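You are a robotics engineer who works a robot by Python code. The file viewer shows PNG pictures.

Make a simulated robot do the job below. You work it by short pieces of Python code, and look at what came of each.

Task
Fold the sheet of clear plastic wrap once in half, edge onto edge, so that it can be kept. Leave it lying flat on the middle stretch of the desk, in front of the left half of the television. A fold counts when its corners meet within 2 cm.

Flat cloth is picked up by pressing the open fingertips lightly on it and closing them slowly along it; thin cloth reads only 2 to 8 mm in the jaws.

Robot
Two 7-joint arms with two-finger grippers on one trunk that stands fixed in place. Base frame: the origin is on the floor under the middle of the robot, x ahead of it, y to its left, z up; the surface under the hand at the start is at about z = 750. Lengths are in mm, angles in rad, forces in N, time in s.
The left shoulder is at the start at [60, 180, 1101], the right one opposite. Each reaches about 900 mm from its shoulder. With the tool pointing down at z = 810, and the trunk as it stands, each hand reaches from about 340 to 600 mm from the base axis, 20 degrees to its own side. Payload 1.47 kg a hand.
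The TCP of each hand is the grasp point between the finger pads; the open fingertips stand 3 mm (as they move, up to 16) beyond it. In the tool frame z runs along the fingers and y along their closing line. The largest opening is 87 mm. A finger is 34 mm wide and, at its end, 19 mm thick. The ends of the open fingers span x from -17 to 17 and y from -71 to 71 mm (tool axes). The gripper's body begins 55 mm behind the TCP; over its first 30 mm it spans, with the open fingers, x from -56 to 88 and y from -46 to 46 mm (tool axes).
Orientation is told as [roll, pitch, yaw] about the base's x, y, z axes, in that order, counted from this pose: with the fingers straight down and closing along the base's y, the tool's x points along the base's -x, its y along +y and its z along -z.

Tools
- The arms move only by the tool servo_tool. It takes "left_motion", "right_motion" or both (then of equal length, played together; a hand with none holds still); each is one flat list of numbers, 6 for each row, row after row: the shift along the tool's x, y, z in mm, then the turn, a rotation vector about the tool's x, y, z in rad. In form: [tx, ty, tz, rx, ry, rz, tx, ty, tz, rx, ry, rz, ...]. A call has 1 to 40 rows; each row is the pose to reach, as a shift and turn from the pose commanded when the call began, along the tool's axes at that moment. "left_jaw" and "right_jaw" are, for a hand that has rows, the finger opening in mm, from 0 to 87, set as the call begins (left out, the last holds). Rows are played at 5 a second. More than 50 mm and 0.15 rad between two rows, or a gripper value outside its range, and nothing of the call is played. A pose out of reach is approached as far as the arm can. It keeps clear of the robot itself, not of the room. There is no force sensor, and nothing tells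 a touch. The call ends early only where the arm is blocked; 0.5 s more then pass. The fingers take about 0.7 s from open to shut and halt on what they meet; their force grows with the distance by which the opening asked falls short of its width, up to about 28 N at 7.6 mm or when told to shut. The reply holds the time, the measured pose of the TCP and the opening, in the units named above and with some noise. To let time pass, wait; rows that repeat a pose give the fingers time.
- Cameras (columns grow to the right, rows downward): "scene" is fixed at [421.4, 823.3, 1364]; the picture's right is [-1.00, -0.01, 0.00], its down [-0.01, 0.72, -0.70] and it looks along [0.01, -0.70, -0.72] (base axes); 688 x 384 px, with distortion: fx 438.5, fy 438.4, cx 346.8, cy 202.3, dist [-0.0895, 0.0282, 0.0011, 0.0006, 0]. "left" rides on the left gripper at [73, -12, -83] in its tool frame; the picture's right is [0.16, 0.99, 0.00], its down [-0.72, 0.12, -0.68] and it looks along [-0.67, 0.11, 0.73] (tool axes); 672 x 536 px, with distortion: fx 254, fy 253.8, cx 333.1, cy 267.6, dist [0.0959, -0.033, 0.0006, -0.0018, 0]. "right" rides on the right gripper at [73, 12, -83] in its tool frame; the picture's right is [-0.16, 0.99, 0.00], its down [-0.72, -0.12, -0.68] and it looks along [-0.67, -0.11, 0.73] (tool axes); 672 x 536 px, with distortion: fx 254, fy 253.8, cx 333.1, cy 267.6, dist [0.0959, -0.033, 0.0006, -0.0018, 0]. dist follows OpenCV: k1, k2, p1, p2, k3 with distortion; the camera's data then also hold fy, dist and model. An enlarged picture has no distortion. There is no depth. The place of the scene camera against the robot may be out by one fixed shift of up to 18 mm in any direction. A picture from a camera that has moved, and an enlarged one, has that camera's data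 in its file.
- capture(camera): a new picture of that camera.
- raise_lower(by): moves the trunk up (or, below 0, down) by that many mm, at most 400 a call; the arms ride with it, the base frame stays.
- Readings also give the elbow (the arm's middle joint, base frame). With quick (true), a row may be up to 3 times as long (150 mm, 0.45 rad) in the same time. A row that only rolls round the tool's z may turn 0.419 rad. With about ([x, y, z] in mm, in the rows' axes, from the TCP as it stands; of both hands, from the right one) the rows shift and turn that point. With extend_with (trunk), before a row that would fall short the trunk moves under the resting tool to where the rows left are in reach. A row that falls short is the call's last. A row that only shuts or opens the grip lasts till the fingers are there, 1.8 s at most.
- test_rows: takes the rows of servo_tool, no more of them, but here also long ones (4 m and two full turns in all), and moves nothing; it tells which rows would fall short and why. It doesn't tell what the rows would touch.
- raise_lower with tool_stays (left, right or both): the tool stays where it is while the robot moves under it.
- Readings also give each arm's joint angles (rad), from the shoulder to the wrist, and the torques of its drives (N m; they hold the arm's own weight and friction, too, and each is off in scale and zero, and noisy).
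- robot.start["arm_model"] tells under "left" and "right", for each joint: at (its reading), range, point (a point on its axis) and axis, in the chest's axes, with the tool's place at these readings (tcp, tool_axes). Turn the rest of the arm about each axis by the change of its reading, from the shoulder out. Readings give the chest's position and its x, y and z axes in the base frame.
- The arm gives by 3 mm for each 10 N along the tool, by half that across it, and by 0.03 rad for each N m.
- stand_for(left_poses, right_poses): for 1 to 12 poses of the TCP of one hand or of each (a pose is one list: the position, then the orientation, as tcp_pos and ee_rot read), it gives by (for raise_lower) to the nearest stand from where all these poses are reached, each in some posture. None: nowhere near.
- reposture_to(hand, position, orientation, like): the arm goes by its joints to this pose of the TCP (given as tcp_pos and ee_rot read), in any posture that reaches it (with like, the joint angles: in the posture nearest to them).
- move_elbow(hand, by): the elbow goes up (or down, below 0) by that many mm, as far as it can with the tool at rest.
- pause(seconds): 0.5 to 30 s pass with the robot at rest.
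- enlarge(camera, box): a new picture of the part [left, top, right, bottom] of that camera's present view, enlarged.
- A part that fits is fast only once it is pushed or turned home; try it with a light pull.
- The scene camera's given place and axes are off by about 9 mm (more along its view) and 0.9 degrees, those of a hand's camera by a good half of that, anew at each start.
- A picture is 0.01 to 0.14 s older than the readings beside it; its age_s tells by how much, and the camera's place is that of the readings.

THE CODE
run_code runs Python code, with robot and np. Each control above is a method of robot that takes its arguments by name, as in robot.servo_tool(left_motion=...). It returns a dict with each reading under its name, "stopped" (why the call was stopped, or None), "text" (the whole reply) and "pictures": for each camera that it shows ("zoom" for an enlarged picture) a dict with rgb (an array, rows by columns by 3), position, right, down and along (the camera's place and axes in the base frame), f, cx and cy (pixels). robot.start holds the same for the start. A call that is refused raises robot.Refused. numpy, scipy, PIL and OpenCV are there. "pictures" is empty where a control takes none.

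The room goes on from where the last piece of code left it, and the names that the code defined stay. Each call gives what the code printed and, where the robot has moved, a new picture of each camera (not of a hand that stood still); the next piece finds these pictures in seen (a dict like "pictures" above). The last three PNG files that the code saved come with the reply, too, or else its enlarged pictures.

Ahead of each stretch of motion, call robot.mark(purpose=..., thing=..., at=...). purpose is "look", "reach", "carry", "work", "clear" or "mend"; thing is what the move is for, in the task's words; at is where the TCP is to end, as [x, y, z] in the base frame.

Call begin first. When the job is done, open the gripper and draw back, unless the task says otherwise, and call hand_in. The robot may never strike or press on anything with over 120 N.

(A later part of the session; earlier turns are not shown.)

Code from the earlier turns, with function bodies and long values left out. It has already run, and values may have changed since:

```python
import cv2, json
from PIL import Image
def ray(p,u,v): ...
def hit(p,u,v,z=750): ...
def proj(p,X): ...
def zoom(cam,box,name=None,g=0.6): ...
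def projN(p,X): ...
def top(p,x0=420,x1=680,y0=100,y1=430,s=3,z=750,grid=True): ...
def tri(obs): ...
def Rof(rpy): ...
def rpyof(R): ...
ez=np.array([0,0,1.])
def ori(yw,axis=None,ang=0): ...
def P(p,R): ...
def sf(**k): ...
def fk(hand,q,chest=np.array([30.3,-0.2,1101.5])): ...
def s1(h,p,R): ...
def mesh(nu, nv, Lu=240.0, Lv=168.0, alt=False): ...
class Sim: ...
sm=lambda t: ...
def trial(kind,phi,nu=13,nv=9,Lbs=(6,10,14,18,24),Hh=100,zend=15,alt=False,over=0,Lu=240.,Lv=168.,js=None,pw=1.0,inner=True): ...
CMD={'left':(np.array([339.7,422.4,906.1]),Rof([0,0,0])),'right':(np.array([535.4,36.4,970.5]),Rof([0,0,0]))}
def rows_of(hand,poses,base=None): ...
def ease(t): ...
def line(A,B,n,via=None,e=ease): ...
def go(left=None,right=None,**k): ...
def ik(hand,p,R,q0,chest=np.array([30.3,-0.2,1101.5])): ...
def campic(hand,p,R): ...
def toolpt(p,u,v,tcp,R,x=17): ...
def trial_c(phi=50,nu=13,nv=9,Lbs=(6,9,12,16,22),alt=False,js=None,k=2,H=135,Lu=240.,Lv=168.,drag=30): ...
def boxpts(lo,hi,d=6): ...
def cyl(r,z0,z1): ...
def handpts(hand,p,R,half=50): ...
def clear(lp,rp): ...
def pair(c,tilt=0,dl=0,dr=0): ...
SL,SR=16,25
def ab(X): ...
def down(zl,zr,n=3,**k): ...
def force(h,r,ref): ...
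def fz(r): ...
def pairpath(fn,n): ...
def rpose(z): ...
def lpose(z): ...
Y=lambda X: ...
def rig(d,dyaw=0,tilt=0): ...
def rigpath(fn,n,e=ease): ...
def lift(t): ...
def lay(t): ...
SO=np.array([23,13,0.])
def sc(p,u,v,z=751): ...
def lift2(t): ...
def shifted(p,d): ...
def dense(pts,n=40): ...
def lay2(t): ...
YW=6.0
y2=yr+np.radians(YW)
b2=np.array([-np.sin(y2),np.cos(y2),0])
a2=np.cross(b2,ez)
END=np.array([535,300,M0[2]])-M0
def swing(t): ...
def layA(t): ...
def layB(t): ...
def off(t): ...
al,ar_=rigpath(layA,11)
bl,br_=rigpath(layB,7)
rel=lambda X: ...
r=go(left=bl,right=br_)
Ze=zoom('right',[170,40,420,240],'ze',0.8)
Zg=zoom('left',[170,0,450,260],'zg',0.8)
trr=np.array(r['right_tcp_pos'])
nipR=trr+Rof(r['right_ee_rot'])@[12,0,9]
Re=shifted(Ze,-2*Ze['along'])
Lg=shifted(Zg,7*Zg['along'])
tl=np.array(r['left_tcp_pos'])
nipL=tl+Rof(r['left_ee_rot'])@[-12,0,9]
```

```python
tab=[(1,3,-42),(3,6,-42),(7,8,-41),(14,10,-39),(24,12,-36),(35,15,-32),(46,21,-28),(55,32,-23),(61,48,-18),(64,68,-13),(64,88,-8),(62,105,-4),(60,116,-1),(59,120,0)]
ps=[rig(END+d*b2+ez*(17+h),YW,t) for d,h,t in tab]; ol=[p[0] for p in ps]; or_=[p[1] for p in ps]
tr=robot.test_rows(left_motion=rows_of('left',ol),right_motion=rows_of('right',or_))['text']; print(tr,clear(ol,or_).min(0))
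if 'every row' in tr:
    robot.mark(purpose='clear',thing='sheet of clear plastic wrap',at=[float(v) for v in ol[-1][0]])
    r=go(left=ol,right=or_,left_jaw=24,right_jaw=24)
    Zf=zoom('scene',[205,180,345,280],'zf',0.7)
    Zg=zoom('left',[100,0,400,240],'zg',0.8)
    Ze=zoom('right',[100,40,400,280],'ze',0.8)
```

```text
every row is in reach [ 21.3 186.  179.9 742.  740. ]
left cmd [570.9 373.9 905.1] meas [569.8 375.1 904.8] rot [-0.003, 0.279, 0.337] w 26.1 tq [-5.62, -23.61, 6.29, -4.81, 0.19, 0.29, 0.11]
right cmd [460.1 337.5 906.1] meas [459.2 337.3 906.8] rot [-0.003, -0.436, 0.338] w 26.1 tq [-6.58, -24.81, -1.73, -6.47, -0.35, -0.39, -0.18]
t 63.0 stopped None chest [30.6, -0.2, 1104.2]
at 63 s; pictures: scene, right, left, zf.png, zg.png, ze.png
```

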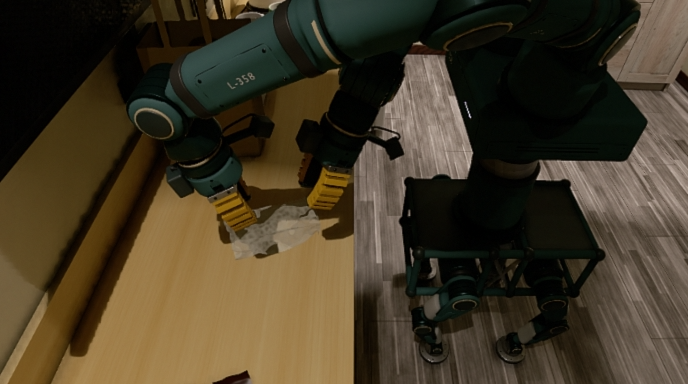

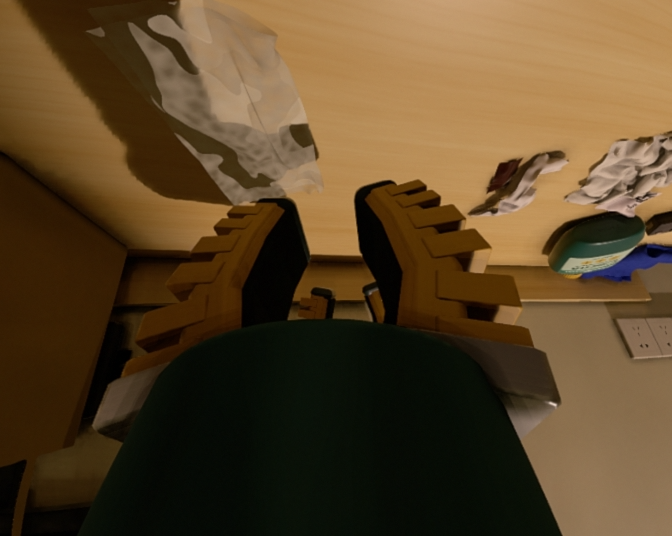

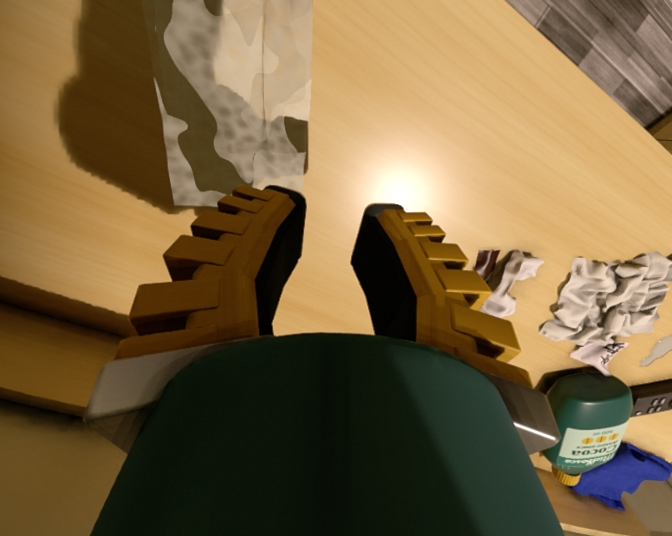

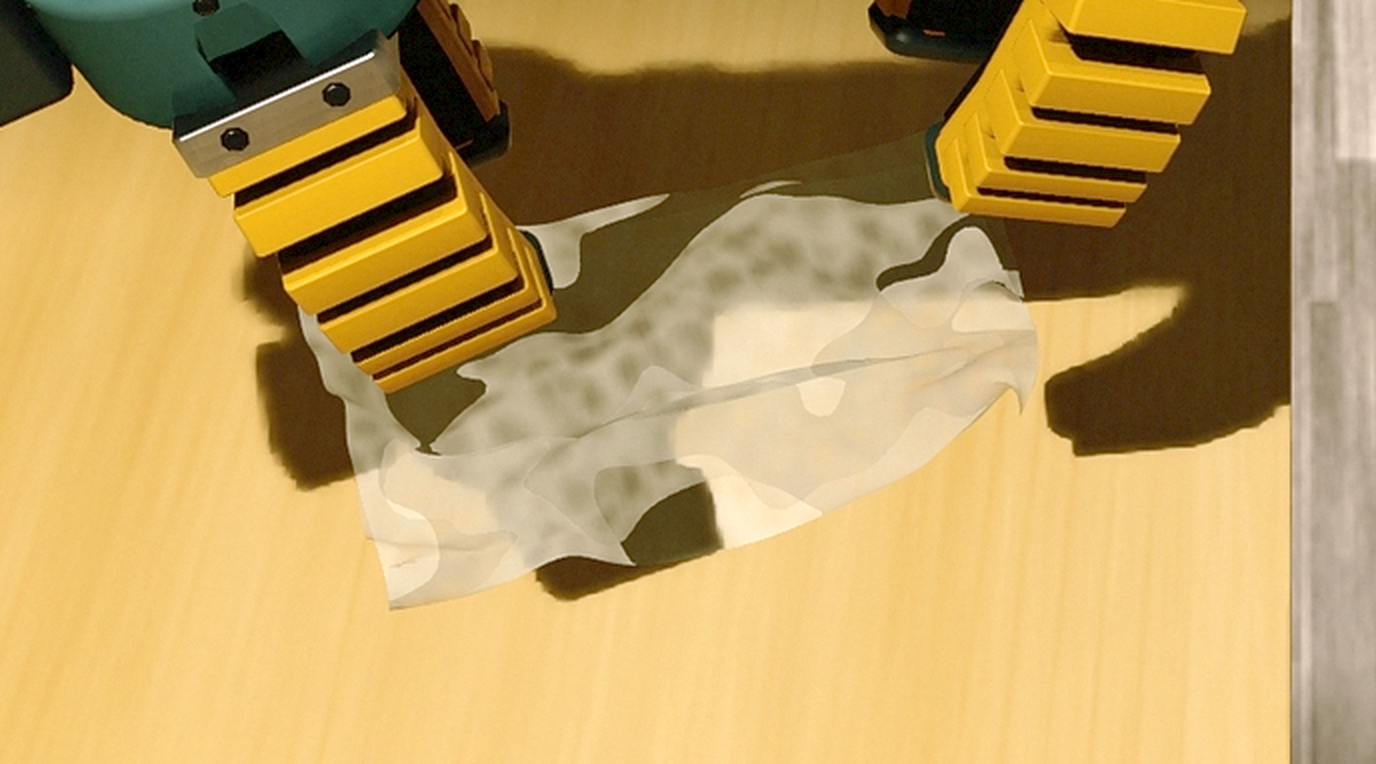

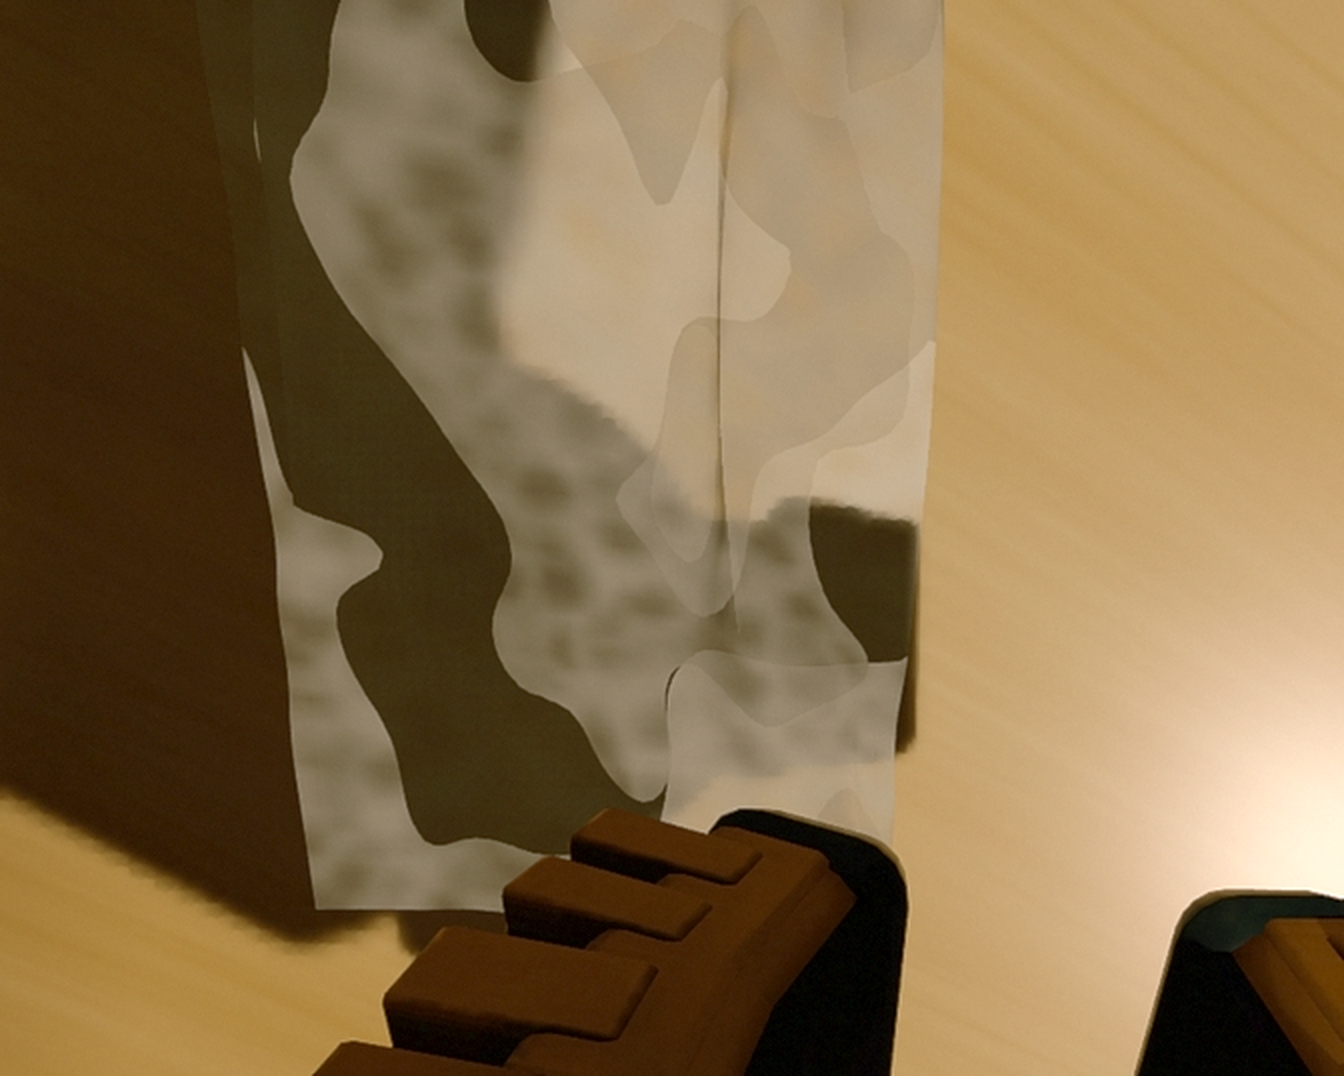

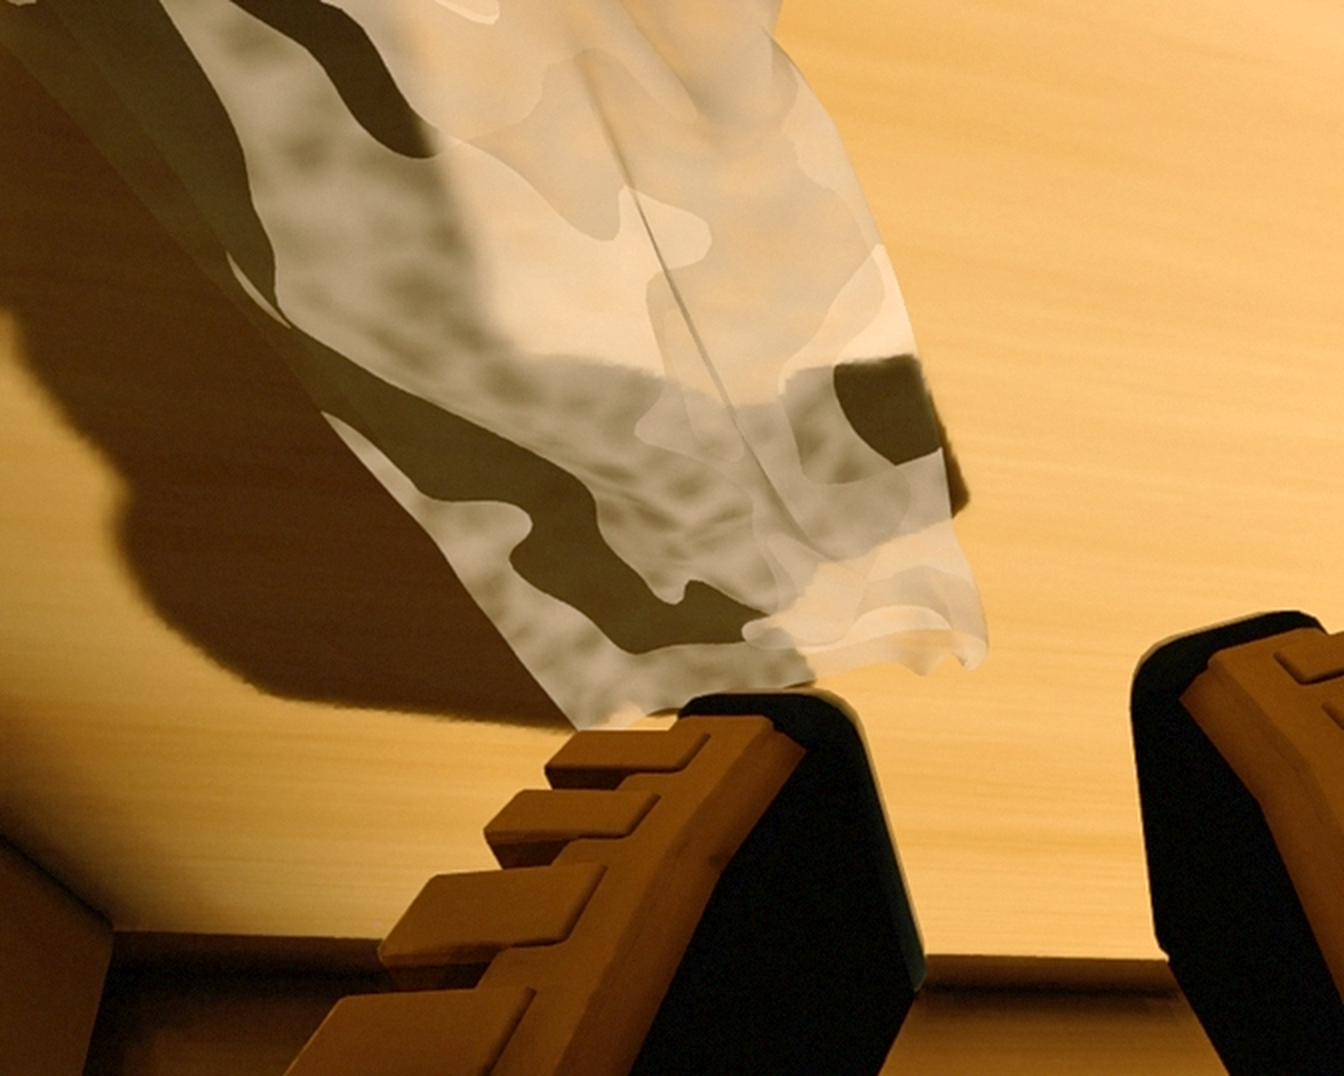

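```python
r8=r
def zoomn(cam,box,name,g=0.6,lo=1,hi=99):
    p=robot.enlarge(camera=cam,box=[int(v) for v in box])['pictures']['zoom']
    acc=p['rgb'].astype(float)
    for i in range(3): acc+=robot.enlarge(camera=cam,box=[int(v) for v in box])['pictures']['zoom']['rgb']
    gr=acc[...,2]*0.6+acc[...,1]*0.4; gr=np.log(gr/4+4); l,h=np.percentile(gr,[lo,hi]); gr=np.clip((gr-l)/(h-l),0,1)**g
    Image.fromarray((gr*255).astype(np.uint8)).resize((gr.shape[1]*2,gr.shape[0]*2),Image.BICUBIC).save(name+'.png'); return p
Zn=zoomn('right',[70,0,190,96],'zn',0.8)
Zo=zoomn('left',[140,130,250,218],'zo',0.8)
Zp=zoomn('right',[160,0,340,144],'zp',2.0)
```

```text
at 63 s; pictures: zn.png, zo.png, zp.png
```

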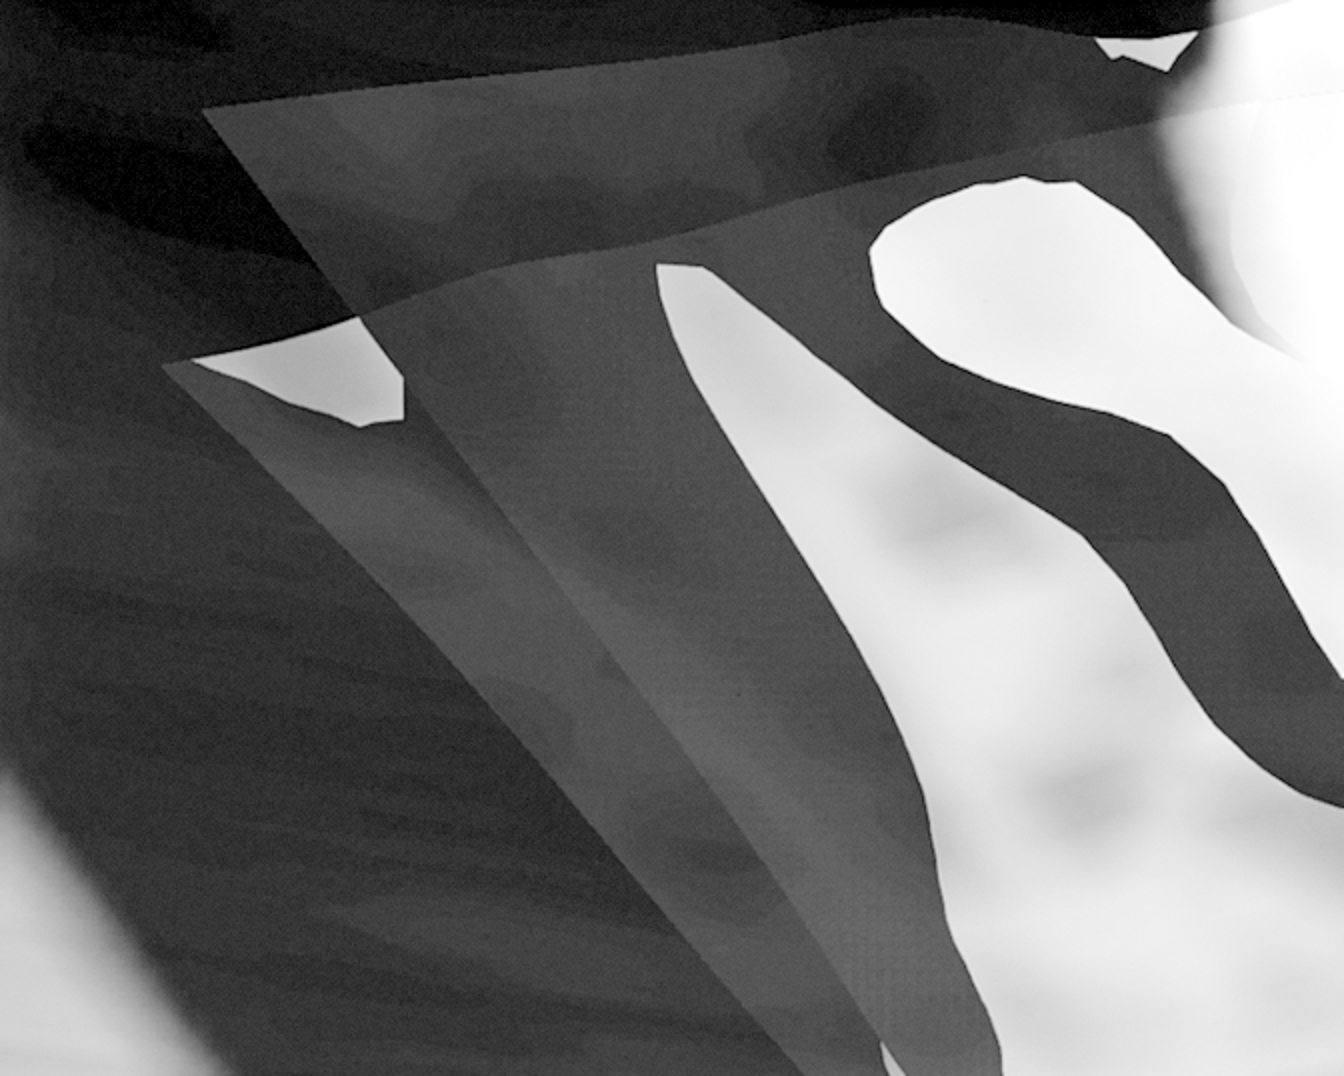

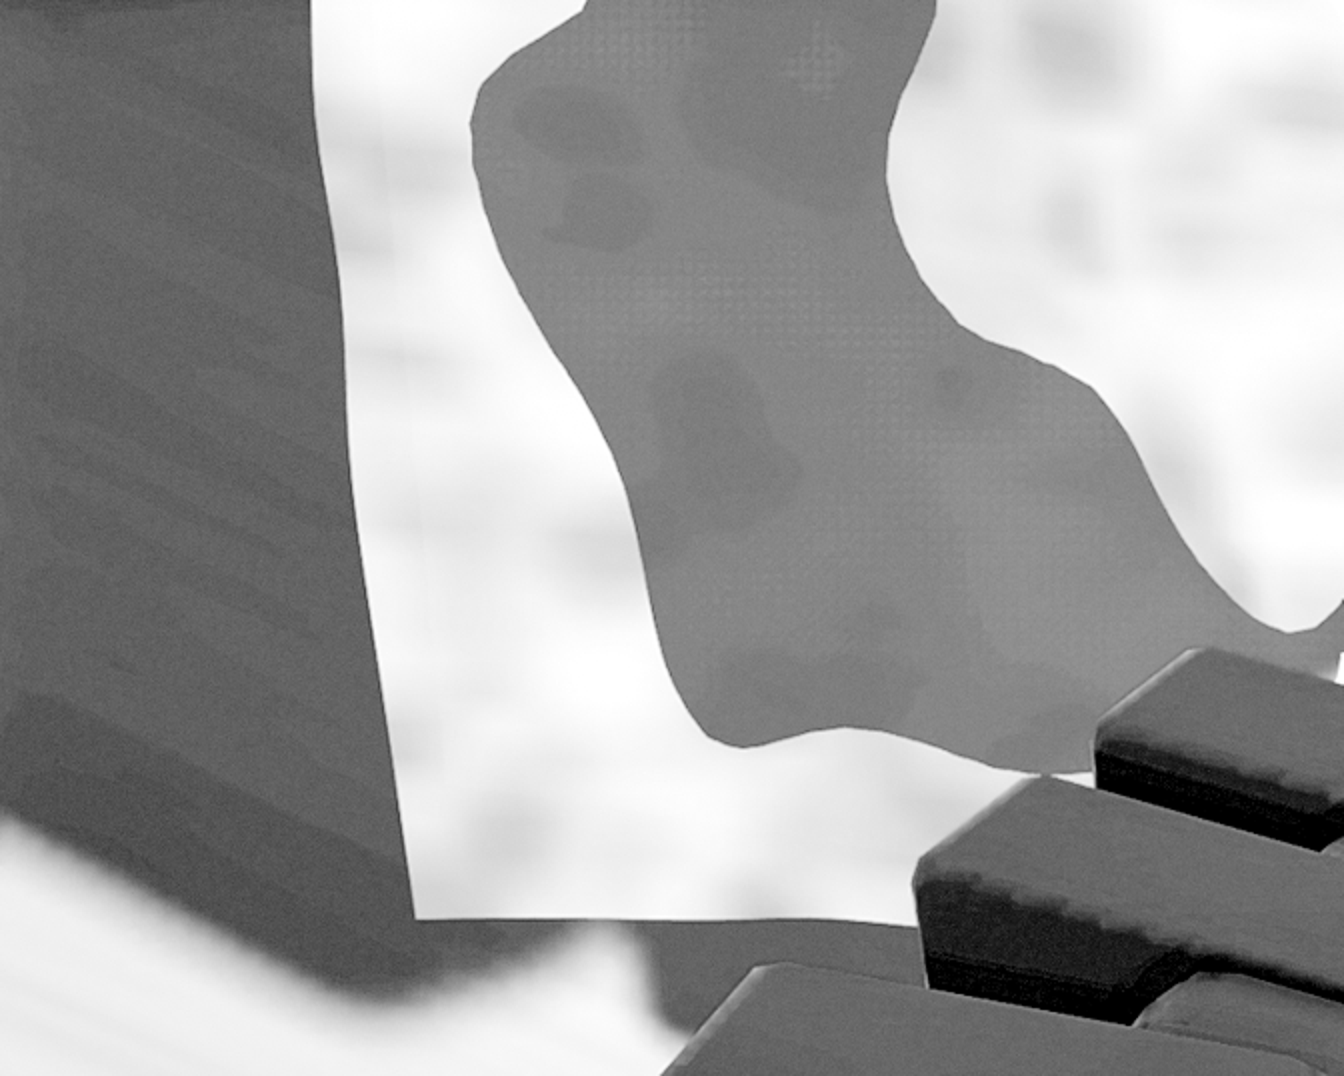

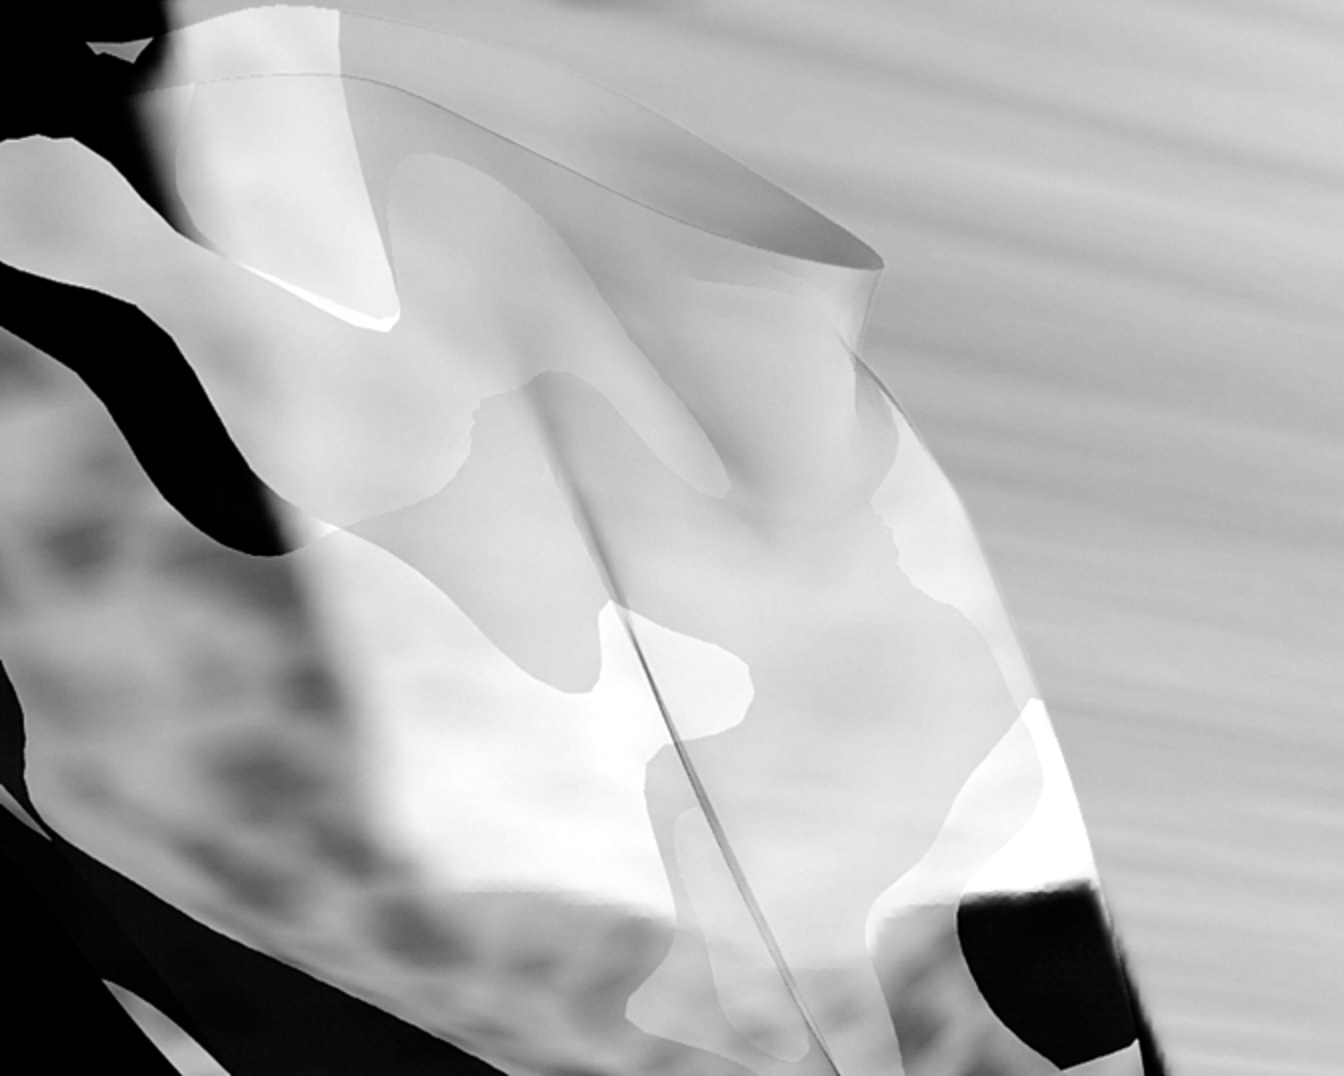

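```python
Rn_=shifted(Zn,-2*Zn['along']); Rp=shifted(Zp,-2*Zp['along']); Re=shifted(Ze,-2*Ze['along']); Sf=shifted(Zf,-SO-[3,1.5,0]); Lg=shifted(Zg,7*Zg['along'])
for z in (751,754,757): print(z,'bot',rel(hit(Rn_,101,54,z)),'top',rel(hit(Rn_,80.5,183,z)))
def T2(*o):
    X,e=tri([(p,u/2,v/2) for p,u,v in o]); return rel(X),np.round(e,1)
print('fold near end',T2((Rp,883,265),(Sf,1022,412)))
print('fold far end',T2((Re,975,668),(Sf,390,607)))
print('far top corner',T2((Re,580,730),(Lg,316,908)))
print('feature',T2((Re,915,357),(Lg,915,522)),T2((Re,878,245),(Lg,933,342)), T2((Re,322,412),(Lg,244,348)))
print('crease',T2((Re,628,187),(Lg,722,78)), T2((Re,636,432),(Lg,617,497)))
acc=0
for i in range(6): p=robot.enlarge(camera='left',box=[150,140,240,212])['pictures']['zoom']; acc=acc+p['rgb'].astype(float)
Zo=p; g=cv2.GaussianBlur(acc[...,2]-0.0*acc[...,0],(0,0),1.2)/6
gx=cv2.Sobel(g,cv2.CV_64F,1,0); gy=cv2.Sobel(g,cv2.CV_64F,0,1); m=np.hypot(gx,gy)
Image.fromarray((np.clip(m/8,0,1)*255).astype(np.uint8)).resize((1344,1076),Image.BICUBIC).save('t1.png')
acc=acc/6; q=acc[...,2]/acc[...,0]; q=cv2.GaussianBlur(q,(0,0),1.0); l,h=np.percentile(q[acc[...,2]>np.percentile(acc[...,2],70)],[2,98])
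Image.fromarray((np.clip((q-l)/(h-l),0,1)*255).astype(np.uint8)).resize((1344,1076),Image.BICUBIC).save('t2.png')
```

```text
751 bot [-28.8 -56.2 751. ] top [-19.8 -68.5 751. ]
754 bot [-29.8 -54.1 754. ] top [-20.9 -66.3 754. ]
757 bot [-30.8 -52.1 757. ] top [-22.  -64.1 757. ]
fold near end (array([ -8. ,  46.8, 770.4]), array([0.6, 0.6]))
fold far end (array([141.9,  44.4, 758.3]), array([1.4, 1.4]))
far top corner (array([161.8, -71.4, 744.6]), array([0., 0.]))
feature (array([ 72.4,  44.5, 737.2]), array([1., 1.])) (array([ 44.7,  44.5, 743.4]), array([0.7, 0.7])) (array([ 63.8, -78. , 733.7]), array([0.2, 0.2]))
crease (array([ 19. ,  10.3, 757.3]), array([1.3, 1.3])) (array([ 76.5, -13.3, 739.4]), array([1.8, 1.8]))
at 63 s; pictures: t1.png, t2.png
```

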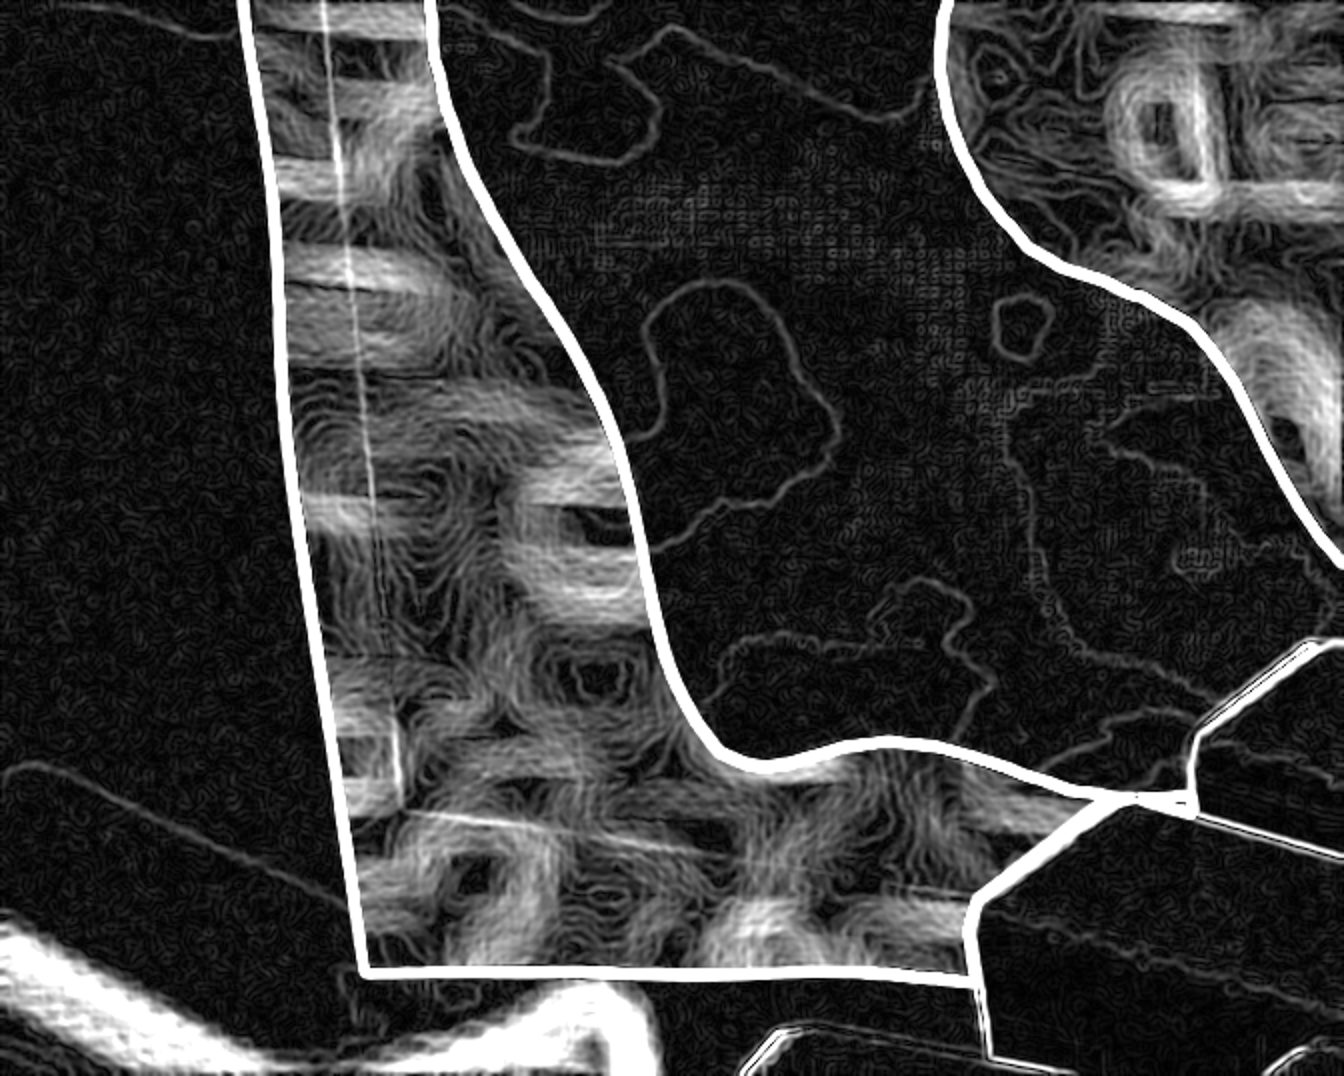

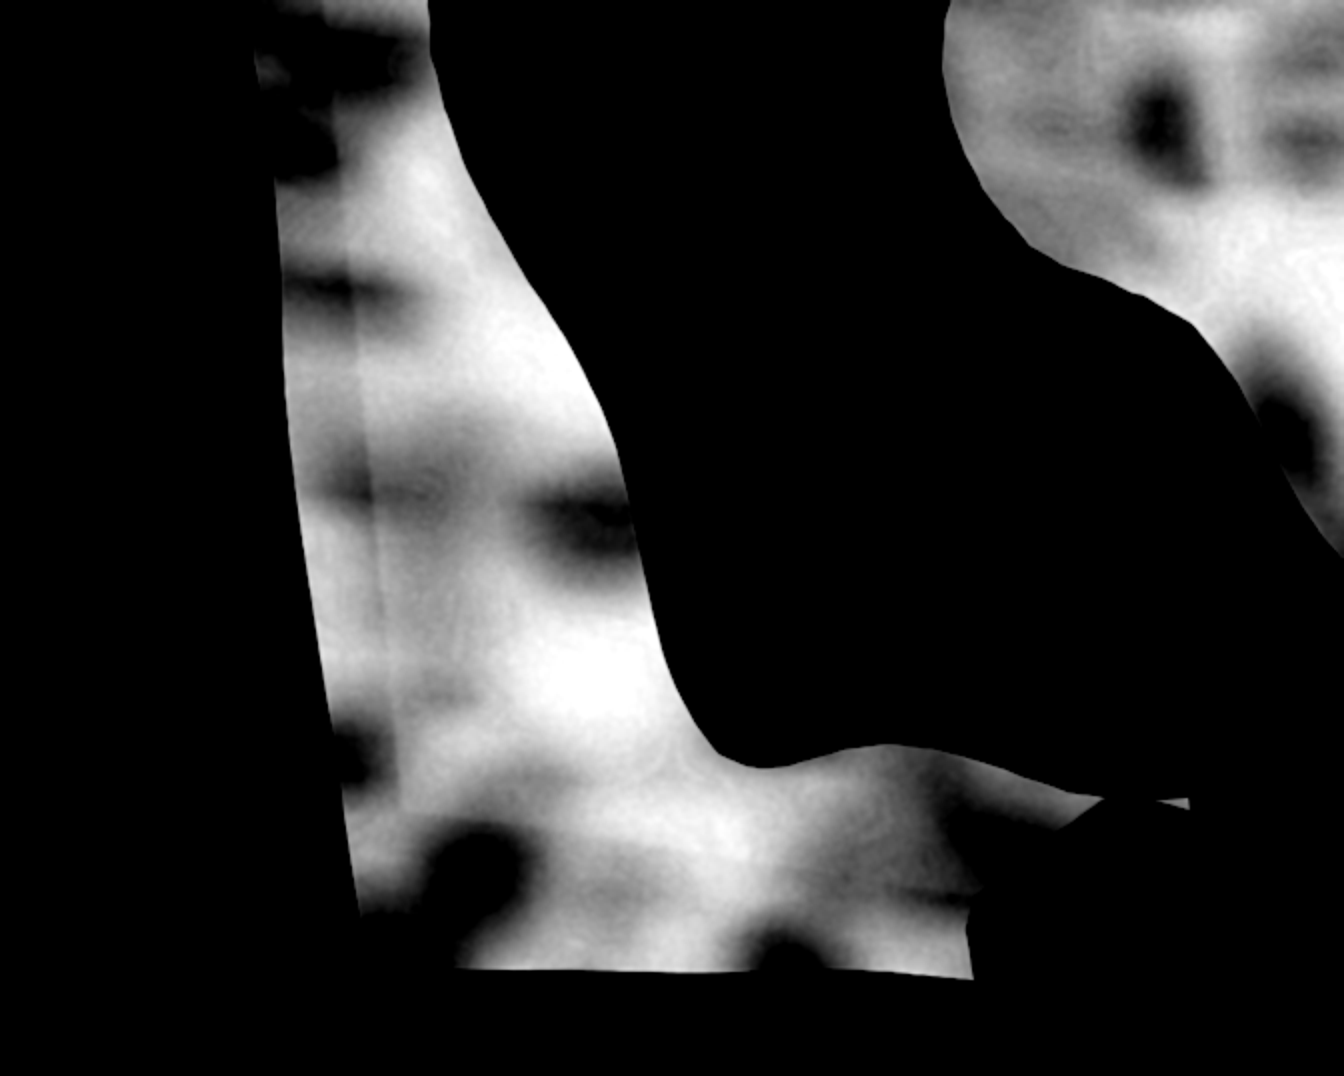

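```python
Lo=shifted(Zo,7*Zo['along'])
for z in (751,754,757): print(z,'far bot',rel(hit(Lo,403/2,405,z)),'top',rel(hit(Lo,363/2,973/2,z)))
def onplane(p,u,v,n,c):
    o,d=ray(p,u/2,v/2); return rel(o+d*(c-(o-nipR)@n)/(d@n))
print('fold L',[rel(hit(Lg,u/2,v/2,757)) for u,v in [(944,20),(935,330),(915,600),(893,820)]])
print('fold R',[rel(hit(Rp,u/2,v/2,757)) for u,v in [(860,360),(960,500),(1040,700),(1110,950)]])
print('fold S',[onplane(Sf,u,v,b2,45) for u,v in [(1005,390),(930,462),(820,515),(720,550),(630,567),(560,557),(480,590),(390,607)]])
print('crease L',[rel(hit(Lg,u/2,v/2,758)) for u,v in [(722,100),(720,300),(722,500)]])
print('crease S',[onplane(Sf,u,v,b2,3) for u,v in [(900,355),(780,378),(660,408)]])
print('near edge R',[onplane(Rp,u,v,a2,-18) for u,v in [(200,82),(350,75),(550,160),(750,245),(883,265)]])
```

```text
751 far bot [149.2 -64.9 751. ] top [159.8 -68.4 751. ]
754 far bot [148.3 -63.4 754. ] top [158.8 -66.9 754. ]
757 far bot [147.5 -61.9 757. ] top [157.9 -65.3 757. ]
fold L [array([  6.4,  41.5, 757. ]), array([ 44.8,  44.7, 757. ]), array([ 85.1,  45.8, 757. ]), array([124.1,  45.8, 757. ])]
fold R [array([  4.1,  40.8, 757. ]), array([ 16.3,  45.9, 757. ]), array([ 35.6,  48.2, 757. ]), array([ 65.1,  48.5, 757. ])]
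fold S [array([ -4.3,  45. , 778.2]), array([ 14.9,  45. , 759.4]), array([ 42.2,  45. , 750.4]), array([ 66.4,  45. , 747. ]), array([ 87.4,  45. , 749.3]), array([102.3,  45. , 759.2]), array([121.3,  45. , 754.8]), array([141.4,  45. , 756.9])]
crease L [array([ 21.5,   9.2, 758. ]), array([ 46.5,   9.9, 758. ]), array([ 74.8,  11.2, 758. ])]
crease S [array([ 12. ,   3. , 750.7]), array([ 41.8,   3. , 753.1]), array([ 71.3,   3. , 753. ])]
near edge R [array([-18. ,  -6.1, 745.6]), array([-18. ,   7.1, 749.8]), array([-18. ,  25.1, 768. ]), array([-18. ,  41.1, 784.3]), array([-18. ,  50.8, 790.1])]
at 63 s; pictures: none, as the robot has not moved
```

```python
O=np.array([nipR[0],nipR[1],0.])
def W(aa,bb,z): return O+aa*a2+bb*b2+z*ez
pl=(W(127,28,768.0),ori(y2,b2,SL)); pr=(W(18,28,770.0),ori(y2,b2,-32))
lp=line(CMD['left'],pl,10,via=W(127,28,850)); rp=line(CMD['right'],pr,10,via=W(16,28,850))
stroke=line(pr,(W(-22,31,769.8),pr[1]),7)
print(clear(lp+[pl]*7,rp+stroke).min(0))
tr=robot.test_rows(left_motion=rows_of('left',lp+[pl]*7),right_motion=rows_of('right',rp+stroke))['text']; print(tr)
if 'every row' in tr:
    robot.mark(purpose='work',thing='sheet of clear plastic wrap',at=[float(v) for v in pr[0]])
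    r=go(left=lp,right=rp,left_jaw=0,right_jaw=0); fz(r)
    Ze=zoom('right',[120,80,460,300],'ze',0.8)
    Zf=zoom('scene',[205,180,345,280],'zf',0.7)
```

```text
[ 21.1 198.7 190.6 749.9 748.9]
every row is in reach
left cmd [585.4 338.3 768. ] meas [584.7 338.6 767.2] rot [-0.003, 0.279, 0.337] w 0.1 tq [-6.31, -24.19, 6.01, -3.75, 0.14, 0.12, 0.13]
right cmd [482.5 302.3 770. ] meas [482.4 301.9 769.9] rot [0.004, -0.559, 0.338] w 0.0 tq [-5.46, -24.57, -3.72, -4.43, -0.22, -0.16, -0.28]
t 65.5 stopped None chest [30.6, -0.6, 1101.7]
Fz [-0.3 -0.9]
at 67 s; pictures: scene, right, left, ze.png, zf.png
```

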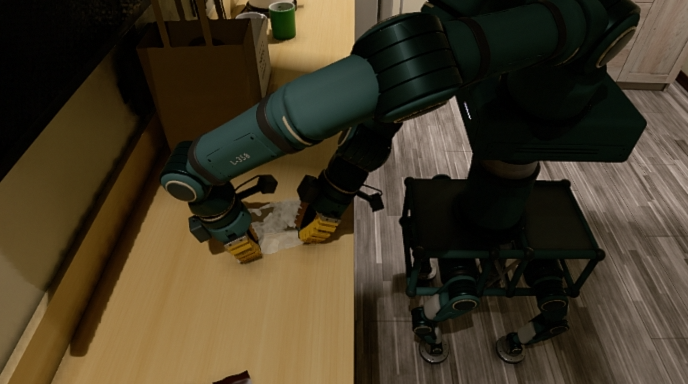

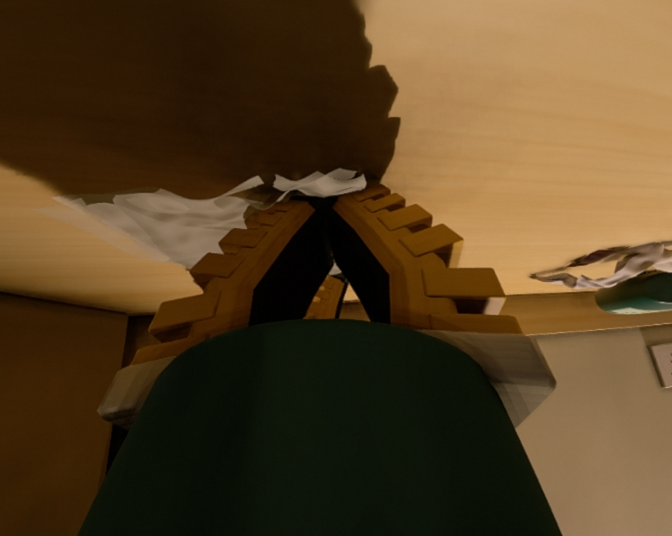

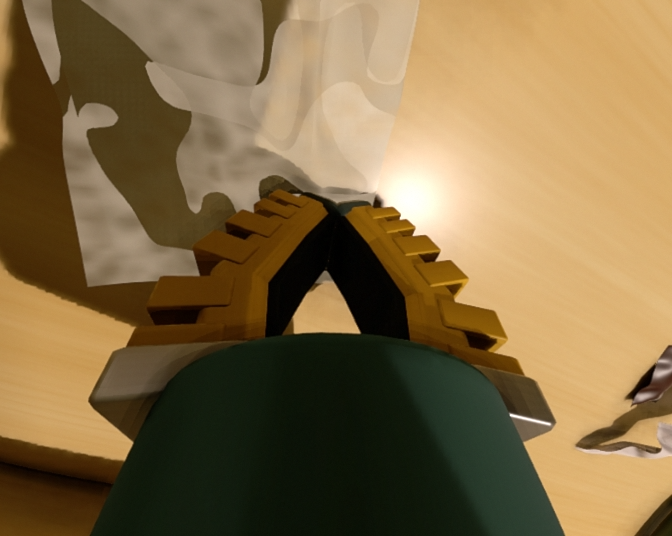

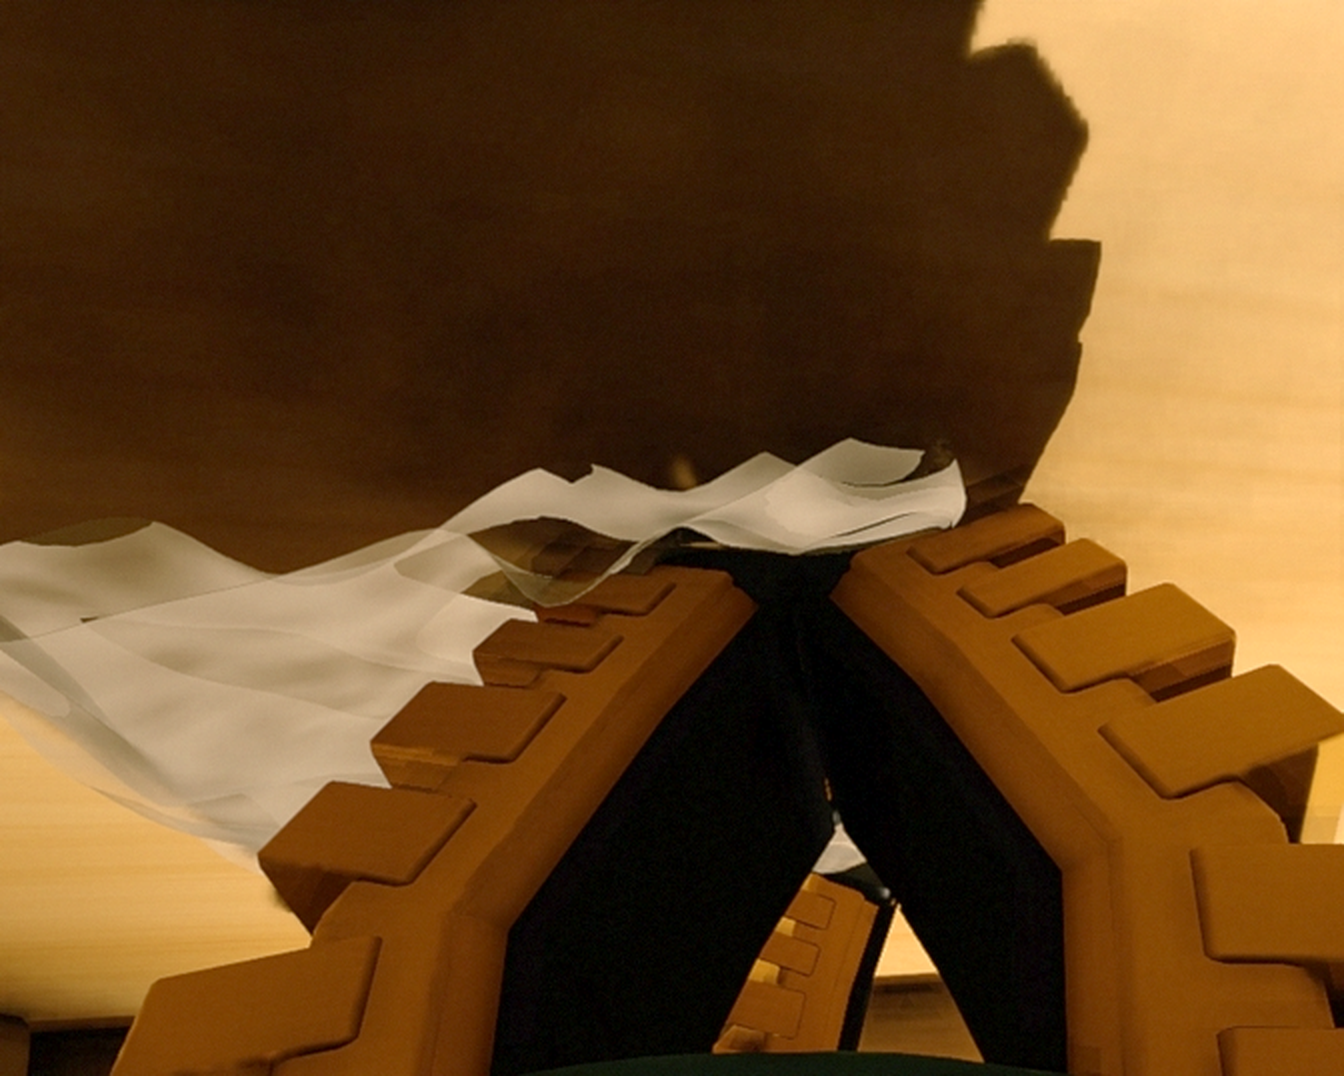

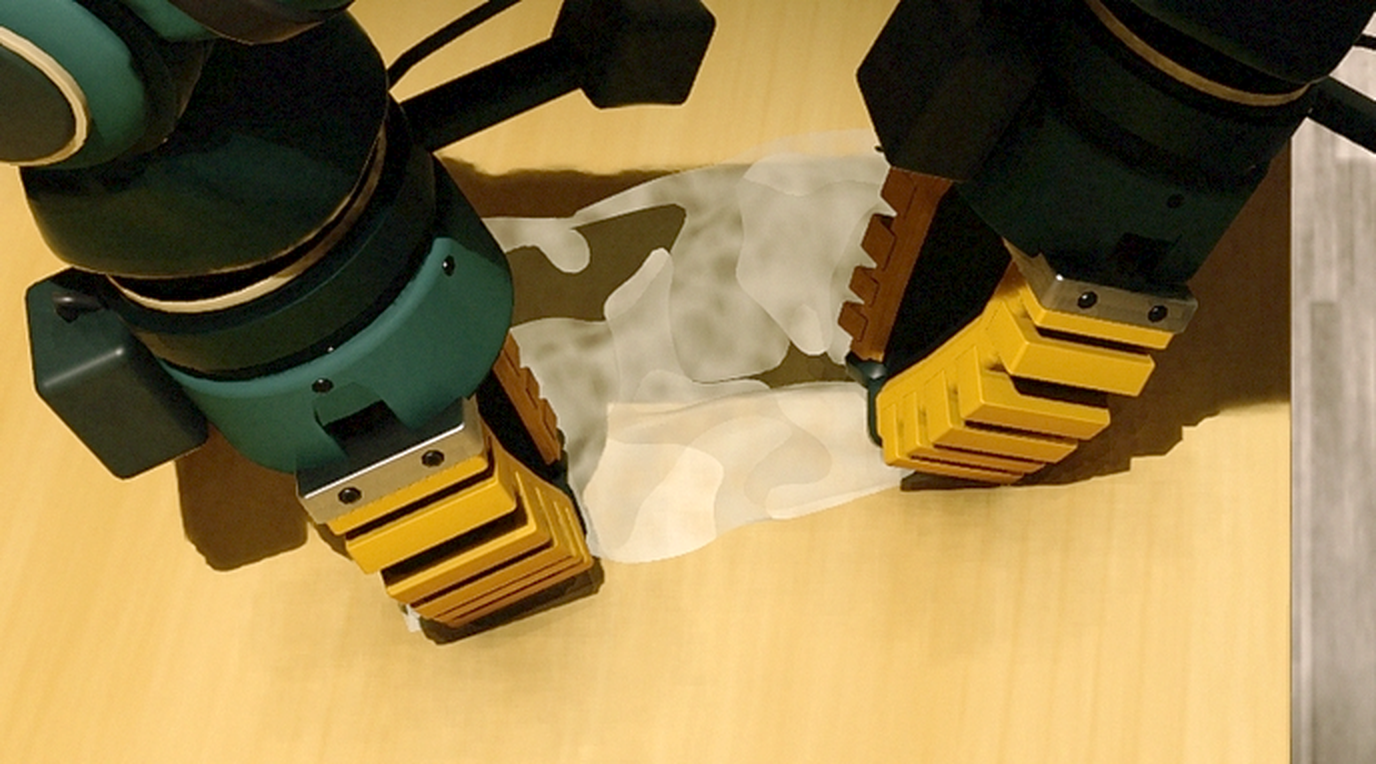

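```python
pl2=(W(127,28,766.6),pl[1]); pr2=(W(-16,31,769.3),pr[1])
robot.mark(purpose='work',thing='sheet of clear plastic wrap',at=[float(v) for v in pr2[0]])
st_r=line((W(18,28,769.3),pr[1]),pr2,9)
r=go(left=[pl2]*9,right=st_r); fz(r)
Ze=zoom('right',[30,100,460,300],'ze',0.8)
Zf=zoom('scene',[205,180,345,280],'zf',0.7)
```

```text
left cmd [585.4 338.3 766.6] meas [584.1 337.6 768.2] rot [-0.003, 0.279, 0.337] w 0.1 tq [-6.21, -22.48, 5.16, -4.65, -0.01, -0.32, 0.18]
right cmd [449.5 293.9 769.3] meas [449.1 292.8 769.7] rot [0.004, -0.559, 0.339] w 0.0 tq [-5.5, -21.94, -3.64, -3.03, -0.01, -0.04, -0.14]
t 69.4 stopped None chest [31.2, 0.2, 1098.9]
Fz [2.5 3.2]
at 70 s; pictures: scene, right, ze.png, zf.png
```

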